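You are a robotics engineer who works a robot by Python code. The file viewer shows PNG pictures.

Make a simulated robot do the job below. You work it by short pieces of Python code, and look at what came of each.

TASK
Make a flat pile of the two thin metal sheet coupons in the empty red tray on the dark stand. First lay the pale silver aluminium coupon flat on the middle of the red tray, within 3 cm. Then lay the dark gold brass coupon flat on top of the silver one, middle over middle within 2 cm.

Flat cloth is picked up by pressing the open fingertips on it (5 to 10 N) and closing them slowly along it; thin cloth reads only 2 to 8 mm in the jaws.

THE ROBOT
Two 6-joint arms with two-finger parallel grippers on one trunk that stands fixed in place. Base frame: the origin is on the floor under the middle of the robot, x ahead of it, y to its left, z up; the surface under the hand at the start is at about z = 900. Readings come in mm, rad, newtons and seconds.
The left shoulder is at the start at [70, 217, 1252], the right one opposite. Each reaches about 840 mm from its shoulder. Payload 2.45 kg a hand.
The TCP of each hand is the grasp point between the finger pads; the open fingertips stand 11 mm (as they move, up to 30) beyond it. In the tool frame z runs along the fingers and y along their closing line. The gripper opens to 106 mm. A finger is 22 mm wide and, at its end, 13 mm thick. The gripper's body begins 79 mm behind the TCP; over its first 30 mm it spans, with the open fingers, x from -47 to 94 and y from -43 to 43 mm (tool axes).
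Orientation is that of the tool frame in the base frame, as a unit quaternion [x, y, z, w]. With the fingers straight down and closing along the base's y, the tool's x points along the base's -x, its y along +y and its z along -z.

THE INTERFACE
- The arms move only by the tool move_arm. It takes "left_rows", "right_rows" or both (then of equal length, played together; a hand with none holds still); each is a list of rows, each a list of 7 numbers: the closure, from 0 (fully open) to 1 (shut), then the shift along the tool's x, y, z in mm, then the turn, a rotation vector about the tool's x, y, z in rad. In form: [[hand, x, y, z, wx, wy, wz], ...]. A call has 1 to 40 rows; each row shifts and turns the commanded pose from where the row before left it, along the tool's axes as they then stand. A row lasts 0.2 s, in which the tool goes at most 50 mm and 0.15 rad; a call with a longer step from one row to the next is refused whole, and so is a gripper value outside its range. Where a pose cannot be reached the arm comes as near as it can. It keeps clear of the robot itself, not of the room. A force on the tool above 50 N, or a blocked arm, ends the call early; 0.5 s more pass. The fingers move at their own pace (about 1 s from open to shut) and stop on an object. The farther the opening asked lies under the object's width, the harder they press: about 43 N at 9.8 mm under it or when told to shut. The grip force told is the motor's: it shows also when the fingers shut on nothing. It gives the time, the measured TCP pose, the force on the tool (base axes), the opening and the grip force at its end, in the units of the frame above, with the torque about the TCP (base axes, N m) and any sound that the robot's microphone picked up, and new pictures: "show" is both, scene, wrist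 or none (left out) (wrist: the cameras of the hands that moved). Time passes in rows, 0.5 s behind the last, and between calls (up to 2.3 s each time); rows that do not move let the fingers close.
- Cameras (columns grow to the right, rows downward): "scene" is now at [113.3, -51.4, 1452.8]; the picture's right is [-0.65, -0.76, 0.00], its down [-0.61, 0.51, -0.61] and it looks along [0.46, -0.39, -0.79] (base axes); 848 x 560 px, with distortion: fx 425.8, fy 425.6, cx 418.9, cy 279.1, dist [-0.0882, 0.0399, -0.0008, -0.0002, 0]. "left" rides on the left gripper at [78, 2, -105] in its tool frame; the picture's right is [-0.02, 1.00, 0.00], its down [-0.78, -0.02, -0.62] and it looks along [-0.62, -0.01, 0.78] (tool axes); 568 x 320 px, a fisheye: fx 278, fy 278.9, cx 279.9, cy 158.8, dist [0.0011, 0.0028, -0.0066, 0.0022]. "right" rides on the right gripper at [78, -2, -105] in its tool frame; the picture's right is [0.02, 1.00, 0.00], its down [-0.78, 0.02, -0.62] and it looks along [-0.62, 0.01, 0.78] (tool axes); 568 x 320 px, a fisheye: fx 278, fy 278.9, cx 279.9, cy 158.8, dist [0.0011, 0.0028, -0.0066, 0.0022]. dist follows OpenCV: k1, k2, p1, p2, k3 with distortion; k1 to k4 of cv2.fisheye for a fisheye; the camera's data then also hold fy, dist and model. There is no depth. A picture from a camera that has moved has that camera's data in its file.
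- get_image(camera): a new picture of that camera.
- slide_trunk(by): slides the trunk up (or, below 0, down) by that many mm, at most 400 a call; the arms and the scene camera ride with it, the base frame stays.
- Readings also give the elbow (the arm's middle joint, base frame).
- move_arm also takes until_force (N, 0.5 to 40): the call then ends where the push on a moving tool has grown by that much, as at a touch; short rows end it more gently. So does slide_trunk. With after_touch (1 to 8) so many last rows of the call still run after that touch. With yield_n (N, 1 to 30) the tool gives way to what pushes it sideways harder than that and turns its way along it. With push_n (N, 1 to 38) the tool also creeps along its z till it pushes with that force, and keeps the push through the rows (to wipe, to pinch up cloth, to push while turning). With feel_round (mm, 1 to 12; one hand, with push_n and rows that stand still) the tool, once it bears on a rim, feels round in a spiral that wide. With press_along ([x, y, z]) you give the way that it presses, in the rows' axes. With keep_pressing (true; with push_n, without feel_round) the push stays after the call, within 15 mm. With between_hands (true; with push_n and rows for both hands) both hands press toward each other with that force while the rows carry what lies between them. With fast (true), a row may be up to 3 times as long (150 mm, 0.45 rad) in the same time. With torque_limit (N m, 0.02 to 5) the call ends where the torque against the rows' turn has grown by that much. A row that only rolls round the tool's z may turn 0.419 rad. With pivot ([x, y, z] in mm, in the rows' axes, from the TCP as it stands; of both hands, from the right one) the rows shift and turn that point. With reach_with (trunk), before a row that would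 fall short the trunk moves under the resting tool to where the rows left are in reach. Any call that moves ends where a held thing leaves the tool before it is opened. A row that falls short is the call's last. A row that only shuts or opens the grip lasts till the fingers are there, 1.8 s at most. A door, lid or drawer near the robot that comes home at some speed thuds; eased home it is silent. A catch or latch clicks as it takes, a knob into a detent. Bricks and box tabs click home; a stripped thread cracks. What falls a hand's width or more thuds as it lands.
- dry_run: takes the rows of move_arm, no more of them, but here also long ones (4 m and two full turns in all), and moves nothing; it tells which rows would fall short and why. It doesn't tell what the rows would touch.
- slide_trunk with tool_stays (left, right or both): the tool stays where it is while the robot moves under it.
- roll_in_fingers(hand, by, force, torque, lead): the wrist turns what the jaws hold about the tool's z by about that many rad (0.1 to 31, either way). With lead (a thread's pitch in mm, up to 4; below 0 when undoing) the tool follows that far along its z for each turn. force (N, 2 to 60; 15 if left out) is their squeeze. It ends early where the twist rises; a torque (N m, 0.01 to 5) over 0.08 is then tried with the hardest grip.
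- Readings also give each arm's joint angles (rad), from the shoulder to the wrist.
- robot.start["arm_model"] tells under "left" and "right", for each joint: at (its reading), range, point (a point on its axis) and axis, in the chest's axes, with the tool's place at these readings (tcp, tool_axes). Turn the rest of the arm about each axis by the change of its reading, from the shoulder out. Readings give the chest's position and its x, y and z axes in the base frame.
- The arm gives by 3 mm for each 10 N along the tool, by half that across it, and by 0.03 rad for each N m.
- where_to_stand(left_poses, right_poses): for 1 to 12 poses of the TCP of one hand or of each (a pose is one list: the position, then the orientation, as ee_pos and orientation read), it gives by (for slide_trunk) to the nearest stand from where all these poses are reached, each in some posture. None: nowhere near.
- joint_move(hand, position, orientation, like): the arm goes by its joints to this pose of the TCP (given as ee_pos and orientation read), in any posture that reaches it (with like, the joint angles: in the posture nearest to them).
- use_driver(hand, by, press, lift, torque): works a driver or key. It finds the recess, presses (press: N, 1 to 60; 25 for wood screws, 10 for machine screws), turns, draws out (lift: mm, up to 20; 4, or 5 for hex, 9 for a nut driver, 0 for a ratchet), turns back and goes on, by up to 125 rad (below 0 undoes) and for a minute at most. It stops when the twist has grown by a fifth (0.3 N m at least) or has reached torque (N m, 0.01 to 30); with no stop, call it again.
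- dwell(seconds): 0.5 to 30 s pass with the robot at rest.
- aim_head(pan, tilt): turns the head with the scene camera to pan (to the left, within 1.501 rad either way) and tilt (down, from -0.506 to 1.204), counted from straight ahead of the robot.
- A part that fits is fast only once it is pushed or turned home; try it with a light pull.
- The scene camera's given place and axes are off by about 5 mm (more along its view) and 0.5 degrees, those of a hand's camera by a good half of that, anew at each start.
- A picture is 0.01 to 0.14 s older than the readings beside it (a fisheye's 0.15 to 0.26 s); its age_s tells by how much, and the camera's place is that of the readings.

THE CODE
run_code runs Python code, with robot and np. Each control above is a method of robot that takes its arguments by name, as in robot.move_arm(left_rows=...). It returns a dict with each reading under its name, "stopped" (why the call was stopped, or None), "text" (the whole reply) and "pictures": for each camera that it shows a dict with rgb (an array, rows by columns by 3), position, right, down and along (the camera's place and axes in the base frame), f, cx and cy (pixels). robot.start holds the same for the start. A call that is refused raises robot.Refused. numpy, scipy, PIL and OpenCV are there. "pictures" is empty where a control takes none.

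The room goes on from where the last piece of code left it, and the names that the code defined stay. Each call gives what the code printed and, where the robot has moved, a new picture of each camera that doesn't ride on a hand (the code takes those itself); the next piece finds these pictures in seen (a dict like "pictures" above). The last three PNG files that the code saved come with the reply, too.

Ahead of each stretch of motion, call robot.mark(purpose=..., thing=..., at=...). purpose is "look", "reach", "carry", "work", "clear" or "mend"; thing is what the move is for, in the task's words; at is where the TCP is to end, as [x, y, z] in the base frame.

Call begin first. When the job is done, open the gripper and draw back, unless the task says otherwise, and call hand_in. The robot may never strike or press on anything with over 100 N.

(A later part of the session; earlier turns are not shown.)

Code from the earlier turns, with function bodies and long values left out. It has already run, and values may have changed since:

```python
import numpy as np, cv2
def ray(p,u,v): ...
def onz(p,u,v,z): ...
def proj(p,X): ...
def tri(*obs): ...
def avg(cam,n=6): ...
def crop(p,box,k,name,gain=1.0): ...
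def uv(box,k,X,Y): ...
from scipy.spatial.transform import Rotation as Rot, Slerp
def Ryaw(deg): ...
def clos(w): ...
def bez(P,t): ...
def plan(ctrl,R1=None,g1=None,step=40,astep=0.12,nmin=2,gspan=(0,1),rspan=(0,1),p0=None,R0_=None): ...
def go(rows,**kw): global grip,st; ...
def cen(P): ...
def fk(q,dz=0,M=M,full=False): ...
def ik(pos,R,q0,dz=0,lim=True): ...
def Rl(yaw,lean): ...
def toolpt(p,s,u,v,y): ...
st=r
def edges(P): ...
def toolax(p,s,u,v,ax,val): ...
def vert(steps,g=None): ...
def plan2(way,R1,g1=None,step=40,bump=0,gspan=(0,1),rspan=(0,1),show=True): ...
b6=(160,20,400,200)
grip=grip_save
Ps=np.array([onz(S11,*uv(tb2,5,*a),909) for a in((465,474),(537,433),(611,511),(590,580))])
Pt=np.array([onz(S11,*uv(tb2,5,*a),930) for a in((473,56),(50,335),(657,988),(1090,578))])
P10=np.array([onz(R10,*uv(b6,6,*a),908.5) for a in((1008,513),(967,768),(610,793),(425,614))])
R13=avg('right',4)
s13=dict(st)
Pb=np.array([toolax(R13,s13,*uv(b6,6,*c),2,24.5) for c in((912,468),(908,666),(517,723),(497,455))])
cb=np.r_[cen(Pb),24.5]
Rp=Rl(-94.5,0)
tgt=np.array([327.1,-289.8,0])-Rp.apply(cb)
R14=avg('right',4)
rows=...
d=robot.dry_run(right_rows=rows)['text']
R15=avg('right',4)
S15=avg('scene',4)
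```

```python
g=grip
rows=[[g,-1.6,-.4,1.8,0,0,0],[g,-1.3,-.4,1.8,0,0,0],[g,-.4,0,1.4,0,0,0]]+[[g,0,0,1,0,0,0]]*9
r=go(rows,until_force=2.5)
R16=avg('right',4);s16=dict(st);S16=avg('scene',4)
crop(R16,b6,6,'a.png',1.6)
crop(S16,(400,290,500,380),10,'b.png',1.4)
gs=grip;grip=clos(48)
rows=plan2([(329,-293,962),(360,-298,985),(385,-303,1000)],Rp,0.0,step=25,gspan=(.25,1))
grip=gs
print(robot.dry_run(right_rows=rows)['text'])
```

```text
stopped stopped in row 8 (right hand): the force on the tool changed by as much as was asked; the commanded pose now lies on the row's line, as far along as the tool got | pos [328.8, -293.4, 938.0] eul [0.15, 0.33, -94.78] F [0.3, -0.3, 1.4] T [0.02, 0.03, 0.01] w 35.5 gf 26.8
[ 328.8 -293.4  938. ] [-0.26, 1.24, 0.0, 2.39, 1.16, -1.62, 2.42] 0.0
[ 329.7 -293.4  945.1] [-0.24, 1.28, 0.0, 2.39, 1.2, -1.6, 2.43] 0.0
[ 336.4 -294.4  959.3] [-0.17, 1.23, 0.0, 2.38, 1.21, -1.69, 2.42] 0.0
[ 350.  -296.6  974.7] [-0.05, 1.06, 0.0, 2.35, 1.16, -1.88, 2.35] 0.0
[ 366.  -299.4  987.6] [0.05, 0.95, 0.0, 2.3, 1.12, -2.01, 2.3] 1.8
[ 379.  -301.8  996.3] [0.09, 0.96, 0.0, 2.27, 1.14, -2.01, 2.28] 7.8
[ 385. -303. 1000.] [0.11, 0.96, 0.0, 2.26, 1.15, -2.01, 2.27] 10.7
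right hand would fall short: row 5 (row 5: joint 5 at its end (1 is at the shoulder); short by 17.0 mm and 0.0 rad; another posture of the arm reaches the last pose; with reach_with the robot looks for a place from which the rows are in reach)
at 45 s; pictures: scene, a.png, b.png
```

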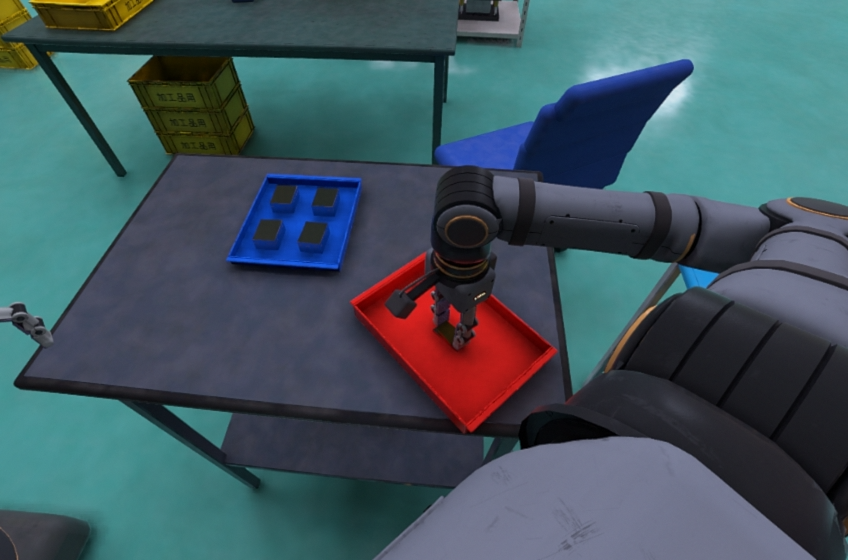

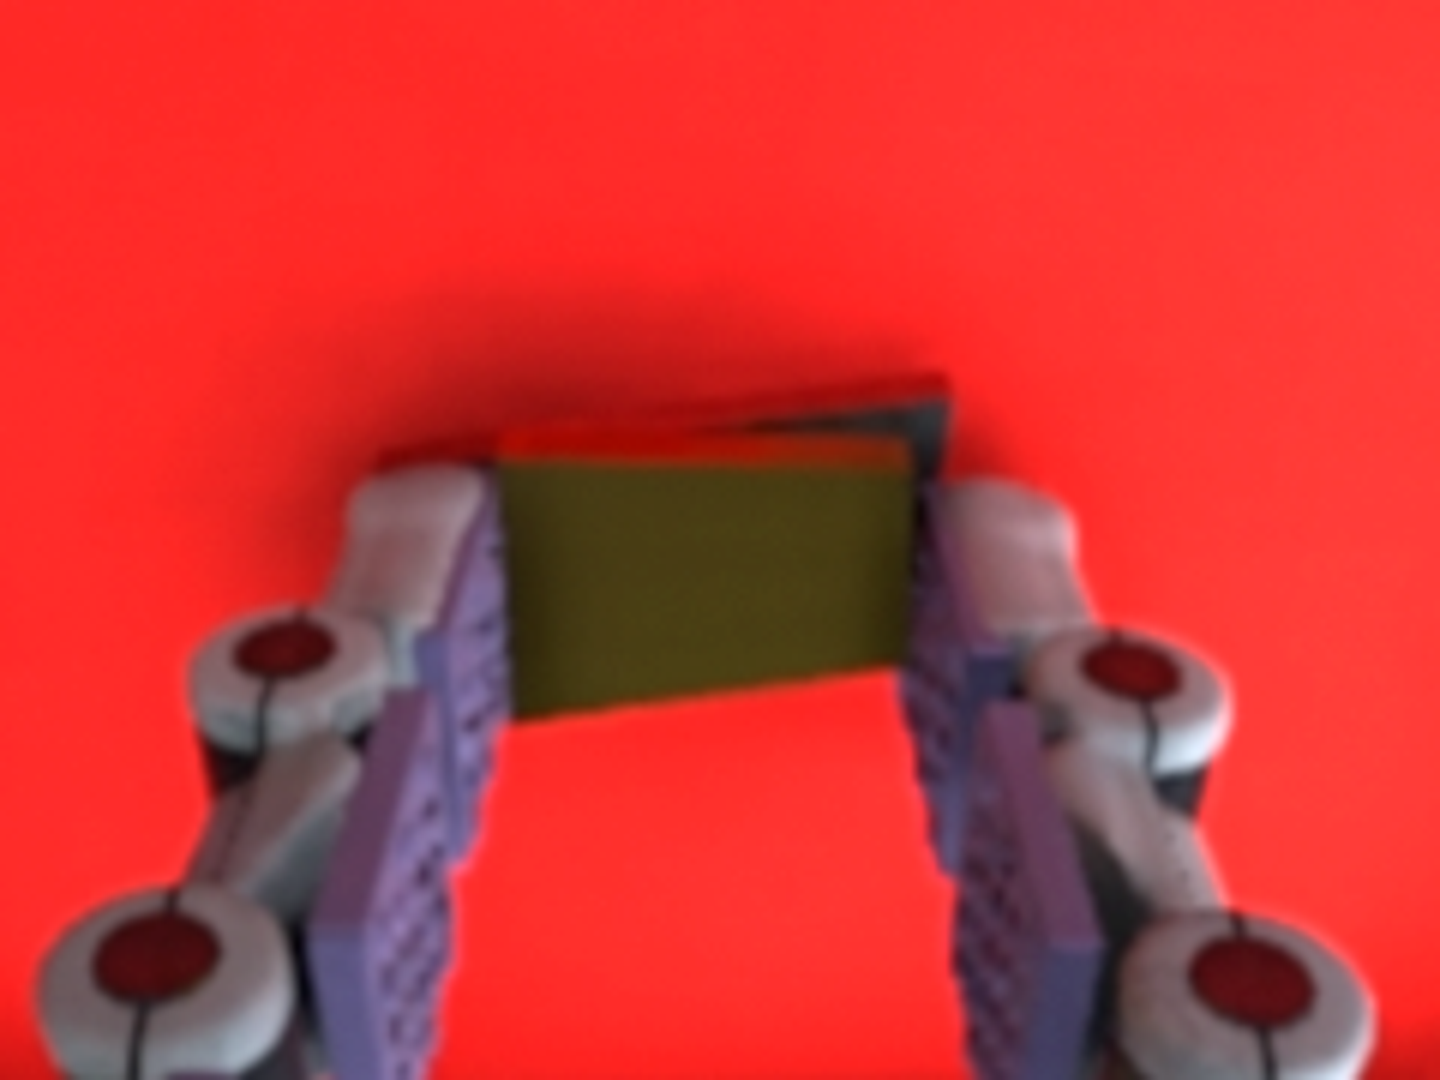

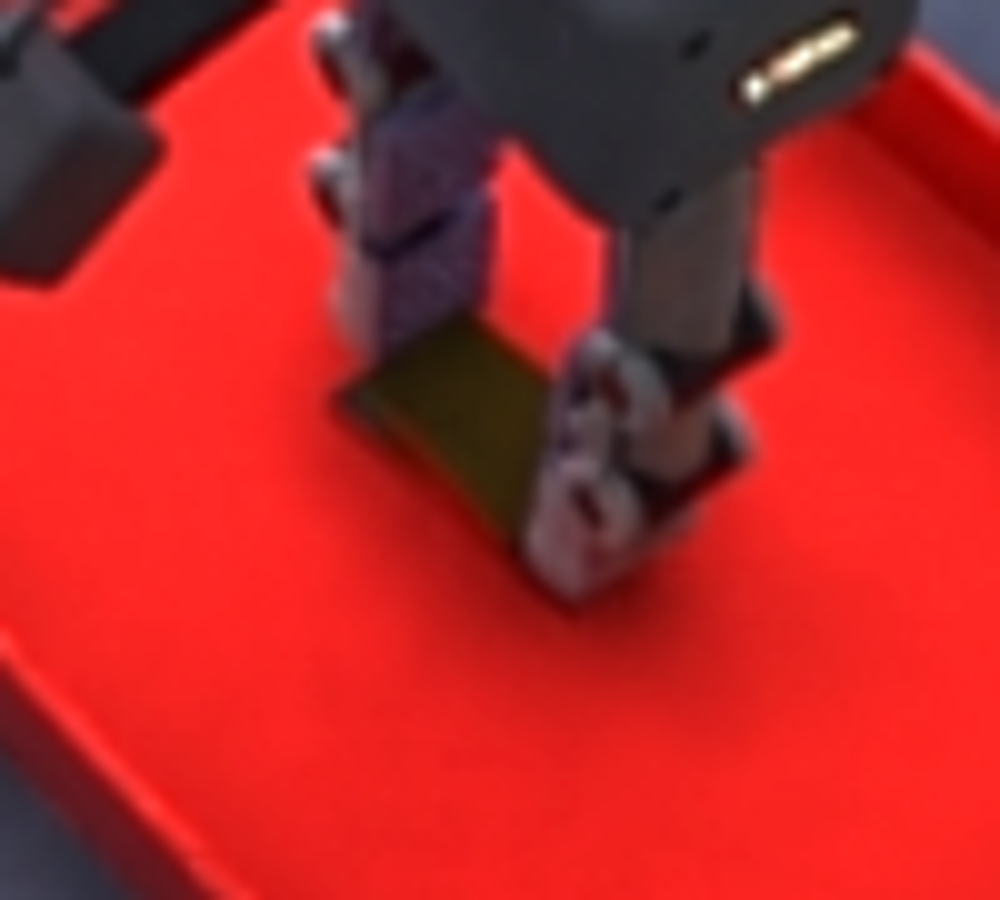

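```python
gs=grip;grip=clos(48)
for end,lean in(((420,-305,1030),12),((400,-300,1030),8),((410,-320,1030),8)):
    Re=Rot.from_euler('y',-lean,degrees=True)*Rp
    rows=plan2([(329,-293,964),((329+end[0])/2,(end[1]-293)/2,995),end],Re,0.0,step=30,gspan=(.2,1),rspan=(.25,1))
    print(end,lean,robot.dry_run(right_rows=rows)['text'])
grip=gs
```

```text
[ 328.8 -293.4  938. ] [-0.26, 1.24, 0.0, 2.39, 1.16, -1.62, 2.42] 0.0
[ 330.3 -293.5  946.3] [-0.24, 1.29, 0.0, 2.39, 1.2, -1.6, 2.44] 0.0
[ 339.6 -294.5  962.2] [-0.14, 1.19, 0.0, 2.38, 1.2, -1.73, 2.4] 0.0
[ 357.2 -296.8  980.4] [-0.05, 1.13, 0.0, 2.36, 1.19, -1.81, 2.37] 0.0
[ 378.6 -299.5  998.3] [0.04, 1.06, 0.0, 2.33, 1.15, -1.87, 2.34] 0.0
[ 398.7 -302.2 1013.8] [0.12, 0.98, 0.0, 2.31, 1.09, -1.92, 2.29] 0.0
[ 413.3 -304.1 1024.9] [0.18, 0.93, 0.0, 2.28, 1.05, -1.96, 2.25] 0.0
[ 420. -305. 1030.] [0.2, 0.91, 0.0, 2.27, 1.03, -1.97, 2.24] 0.0
(420, -305, 1030) 12 every row is in reach
[ 328.8 -293.4  938. ] [-0.26, 1.24, 0.0, 2.39, 1.16, -1.62, 2.42] 0.0
[ 330.3 -293.4  947.6] [-0.24, 1.3, 0.0, 2.39, 1.21, -1.6, 2.44] 0.0
[ 340.1 -294.2  966.6] [-0.13, 1.21, 0.0, 2.38, 1.22, -1.73, 2.41] 0.0
[ 358.  -295.9  988.2] [-0.03, 1.14, 0.0, 2.37, 1.21, -1.81, 2.39] 0.0
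[ 377.8 -297.8 1008.3] [0.08, 1.03, 0.0, 2.34, 1.16, -1.93, 2.34] 0.0
[ 393.1 -299.3 1023.2] [0.17, 0.95, 0.0, 2.31, 1.11, -2.01, 2.3] 0.2
[ 400. -300. 1030.] [0.19, 0.95, 0.0, 2.3, 1.11, -2.01, 2.29] 1.9
(400, -300, 1030) 8 every row is in reach
[ 328.8 -293.4  938. ] [-0.26, 1.24, 0.0, 2.39, 1.16, -1.62, 2.42] 0.0
[ 330.  -293.7  946. ] [-0.24, 1.3, 0.0, 2.39, 1.21, -1.59, 2.44] 0.0
[ 338.1 -296.2  961.7] [-0.17, 1.27, 0.0, 2.38, 1.24, -1.66, 2.42] 0.0
[ 353.7 -301.3  980. ] [-0.08, 1.24, 0.0, 2.36, 1.26, -1.72, 2.4] 0.0
[ 372.8 -307.6  998. ] [0.01, 1.18, 0.0, 2.32, 1.24, -1.79, 2.35] 0.0
[ 390.8 -313.6 1013.6] [0.1, 1.1, 0.0, 2.28, 1.2, -1.87, 2.31] 0.0
[ 404.  -318.  1024.8] [0.16, 1.05, 0.0, 2.25, 1.17, -1.92, 2.27] 0.0
[ 410. -320. 1030.] [0.19, 1.02, 0.0, 2.24, 1.15, -1.94, 2.25] 0.0
(410, -320, 1030) 8 every row is in reach
at 45 s; pictures: scene
```

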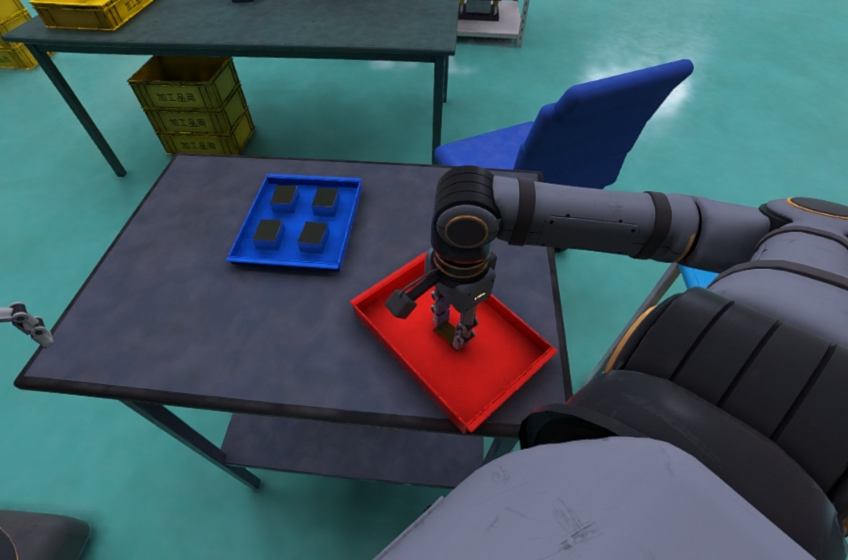

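```python
end=(410,-320,1035)
robot.mark(purpose="clear",thing="dark gold brass coupon",at=list(end))
Re=Rot.from_euler('y',-8,degrees=True)*Rp
grip=clos(49)
back=plan2([(329,-293,964),(372,-305,995),end],Re,0.0,step=30,gspan=(.1,1),rspan=(.25,1),show=False)
rows=[[clos(38),0,0,-.5,0,0,0],[clos(49),0,0,0,0,0,0]]+back
d=robot.dry_run(right_rows=rows)['text'];print(d,len(rows));assert d.startswith('every')
r=go(rows);print(r['text'])
S17=avg('scene',8);R17=avg('right',6)
crop(S17,(420,310,480,365),16,'a.png',1.5)
crop(R17,(0,0,568,320),2,'b.png',1.3)
c=proj(R17,[327,-291,910])[0];b17=(int(c[0])-45,max(0,int(c[1])-35),int(c[0])+45,max(0,int(c[1])-35)+70);print(b17)
crop(R17,b17,12,'c.png',1.6)
```

```text
every row is in reach 9
stopped None | pos [409.3, -321.5, 1036.2] eul [7.93, 0.64, -94.5] F [0.1, -0.2, 0.4] T [0.01, 0.0, -0.01] w 106.1 gf 0.2
clock: 48.0
left_ee_pos: [642.2, 215.8, 975.9]
left_orientation: [0.0, 1.0, 0.001, -0.001]
left_wrist_force: [0.4, -1.1, 0.1]
left_wrist_torque: [-0.01, 0.04, 0.0]
left_gripper_width: 106.1
left_gripper_force: 0.0
left_joint angles: [0.941, 0.0, 0.0, 1.021, -0.002, -1.96, -0.002]
left_elbow: [327.0, 214.5, 1100.4]
right_ee_pos: [409.3, -321.5, 1036.2]
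right_orientation: [0.733, 0.677, 0.051, 0.047]
right_wrist_force: [0.1, -0.2, 0.4]
right_wrist_torque: [0.01, 0.0, -0.01]
right_gripper_width: 106.1
right_gripper_force: 0.2
right_joint angles: [0.206, 1.037, 0.0, 2.246, 1.178, -1.948, 2.267]
right_elbow: [129.0, -474.1, 1109.8]
right joints allow a turn about the tool's z of: [0.698, -5.236]
trunk travel left (down, up): [-724.0, 216.0]
chest position: [4.7, -0.7, 1251.2]
chest axes: [[1.0, 0.0, -0.0032], [0.0, 1.0, 0.0009], [0.0032, -0.0009, 1.0]]
head pan, tilt: [-0.702, 0.913]
(113, 10, 203, 80)
at 48 s; pictures: scene, a.png, b.png, c.png
```

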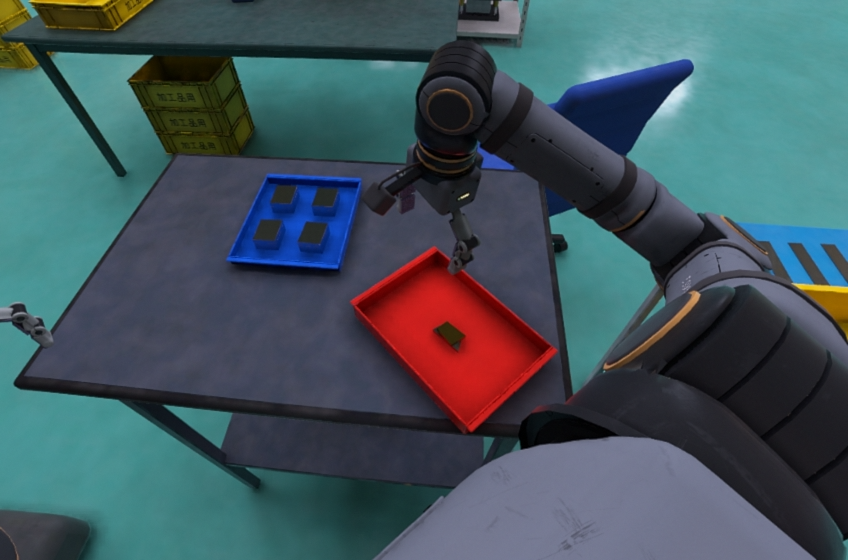

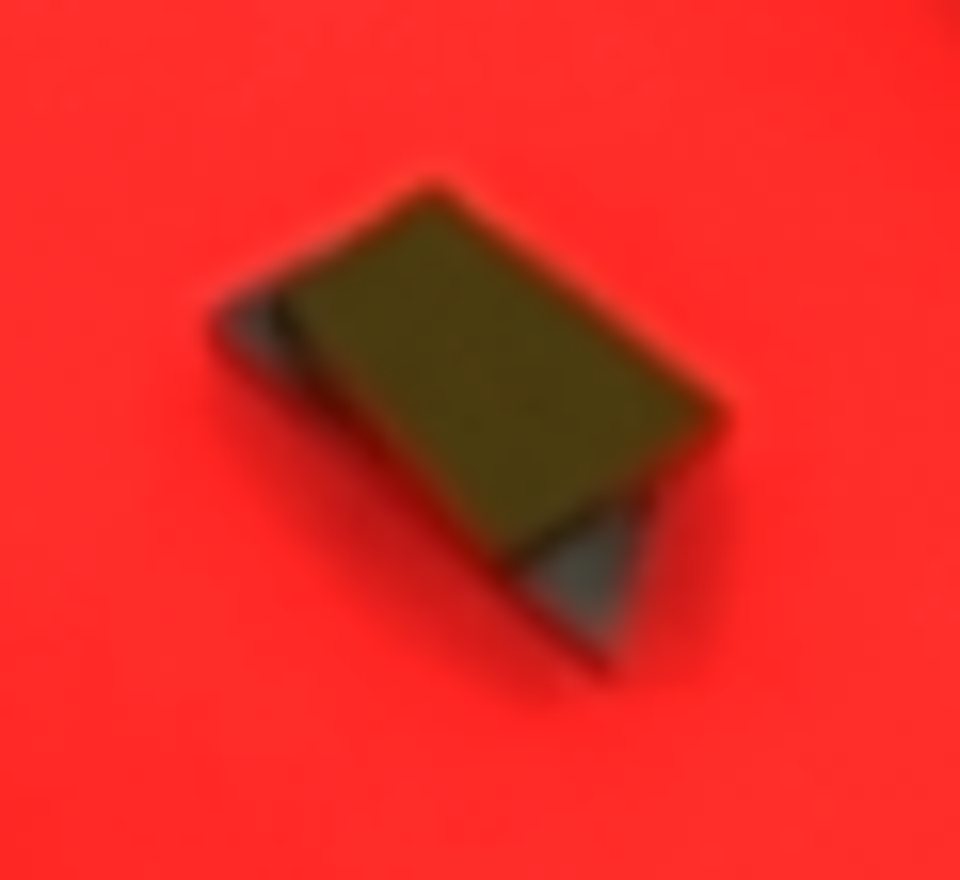

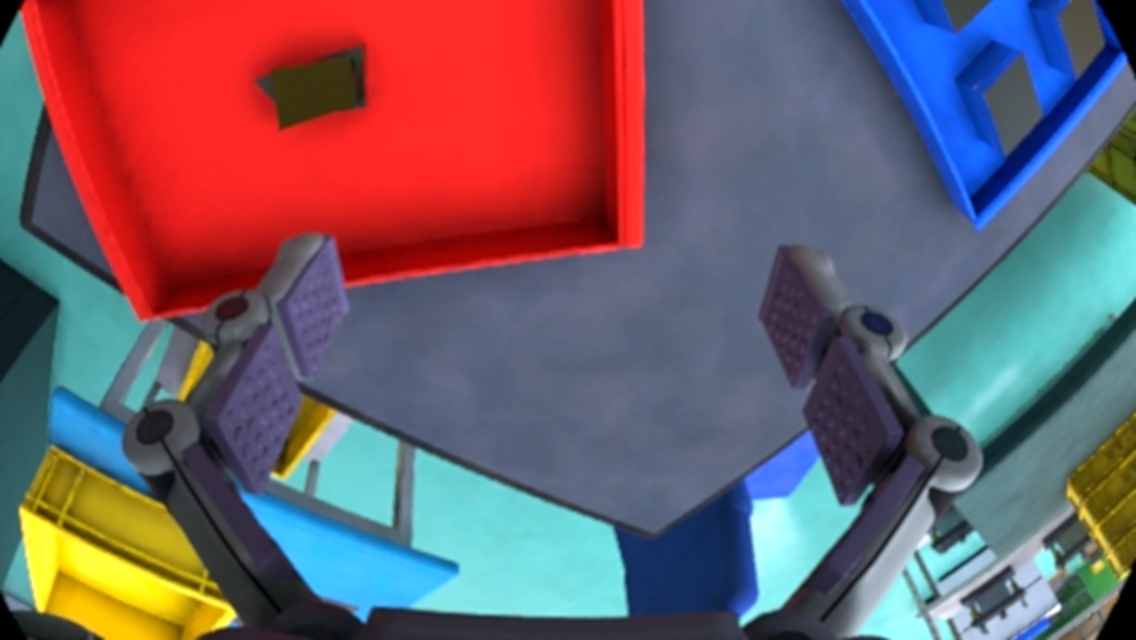

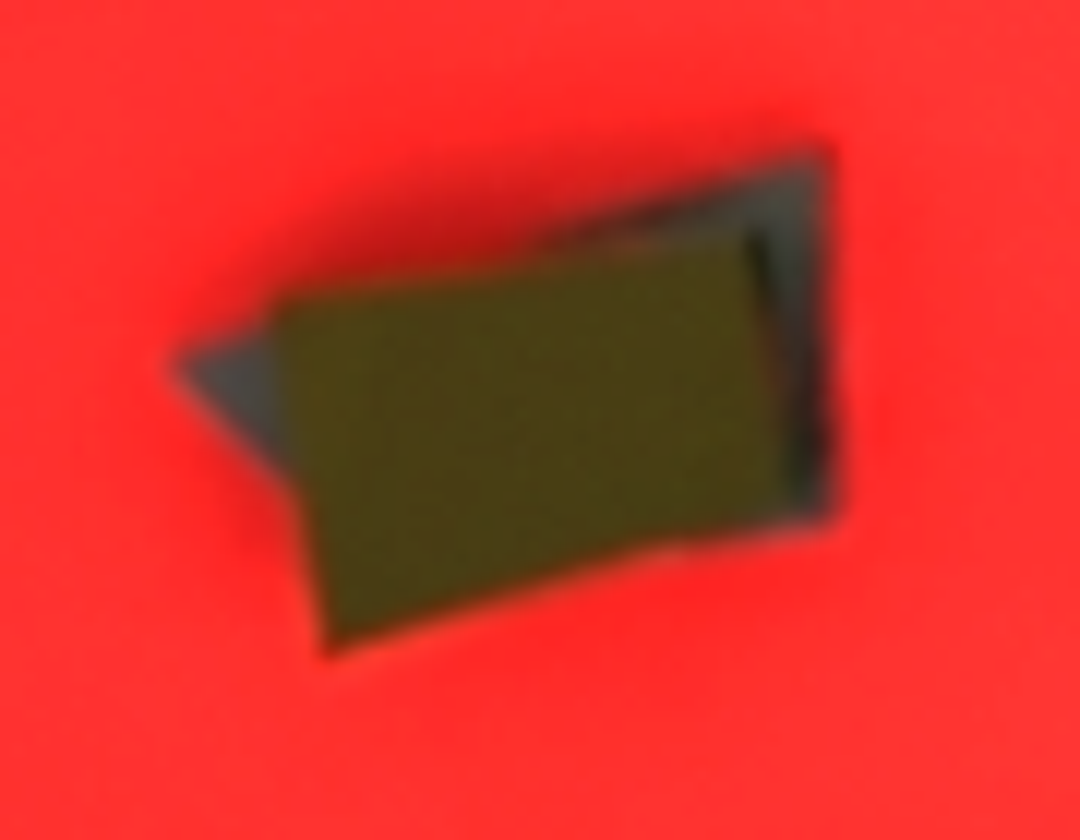

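```python
bs=[(280,290),(436,178),(738,412),(500,562)];br_=[(745,238),(788,505),(325,662),(270,297)]
for a,b in zip(bs,br_): print(tri((S17,*uv((420,310),16,*a)),(R17,*uv(b17,12,*b))))
Pf=np.array([onz(S17,*uv((420,310),16,*a),914) for a in bs])
print('brass',cen(Pf),'silver',cen(Ps),'tray',Pt.mean(0))
print('silver corners now',onz(S17,*uv((420,310),16,207,318),909),onz(S17,*uv((420,310),16,610,660),909),'before',Ps[0],Ps[3])
```

```text
(array([ 344. , -280.7,  913. ]), [0.9, 0.9])
(array([ 343.5, -300. ,  913.1]), [0.7, 0.7])
(array([ 306.9, -304. ,  913.8]), [0.5, 0.5])
(array([ 309.6, -276.7,  914. ]), [0.7, 0.7])
brass [ 324.6 -290.9] silver [ 325.4 -289.4] tray [ 327.1 -291.4  930. ]
silver corners now [ 347.5 -276.1  909. ] [ 297.5 -280.2  909. ] before [ 347.3 -276.7  909. ] [ 297.7 -280.7  909. ]
at 48 s; pictures: none, as the robot has not moved
```

Request:
hand_in()

```text
Handed in.
```

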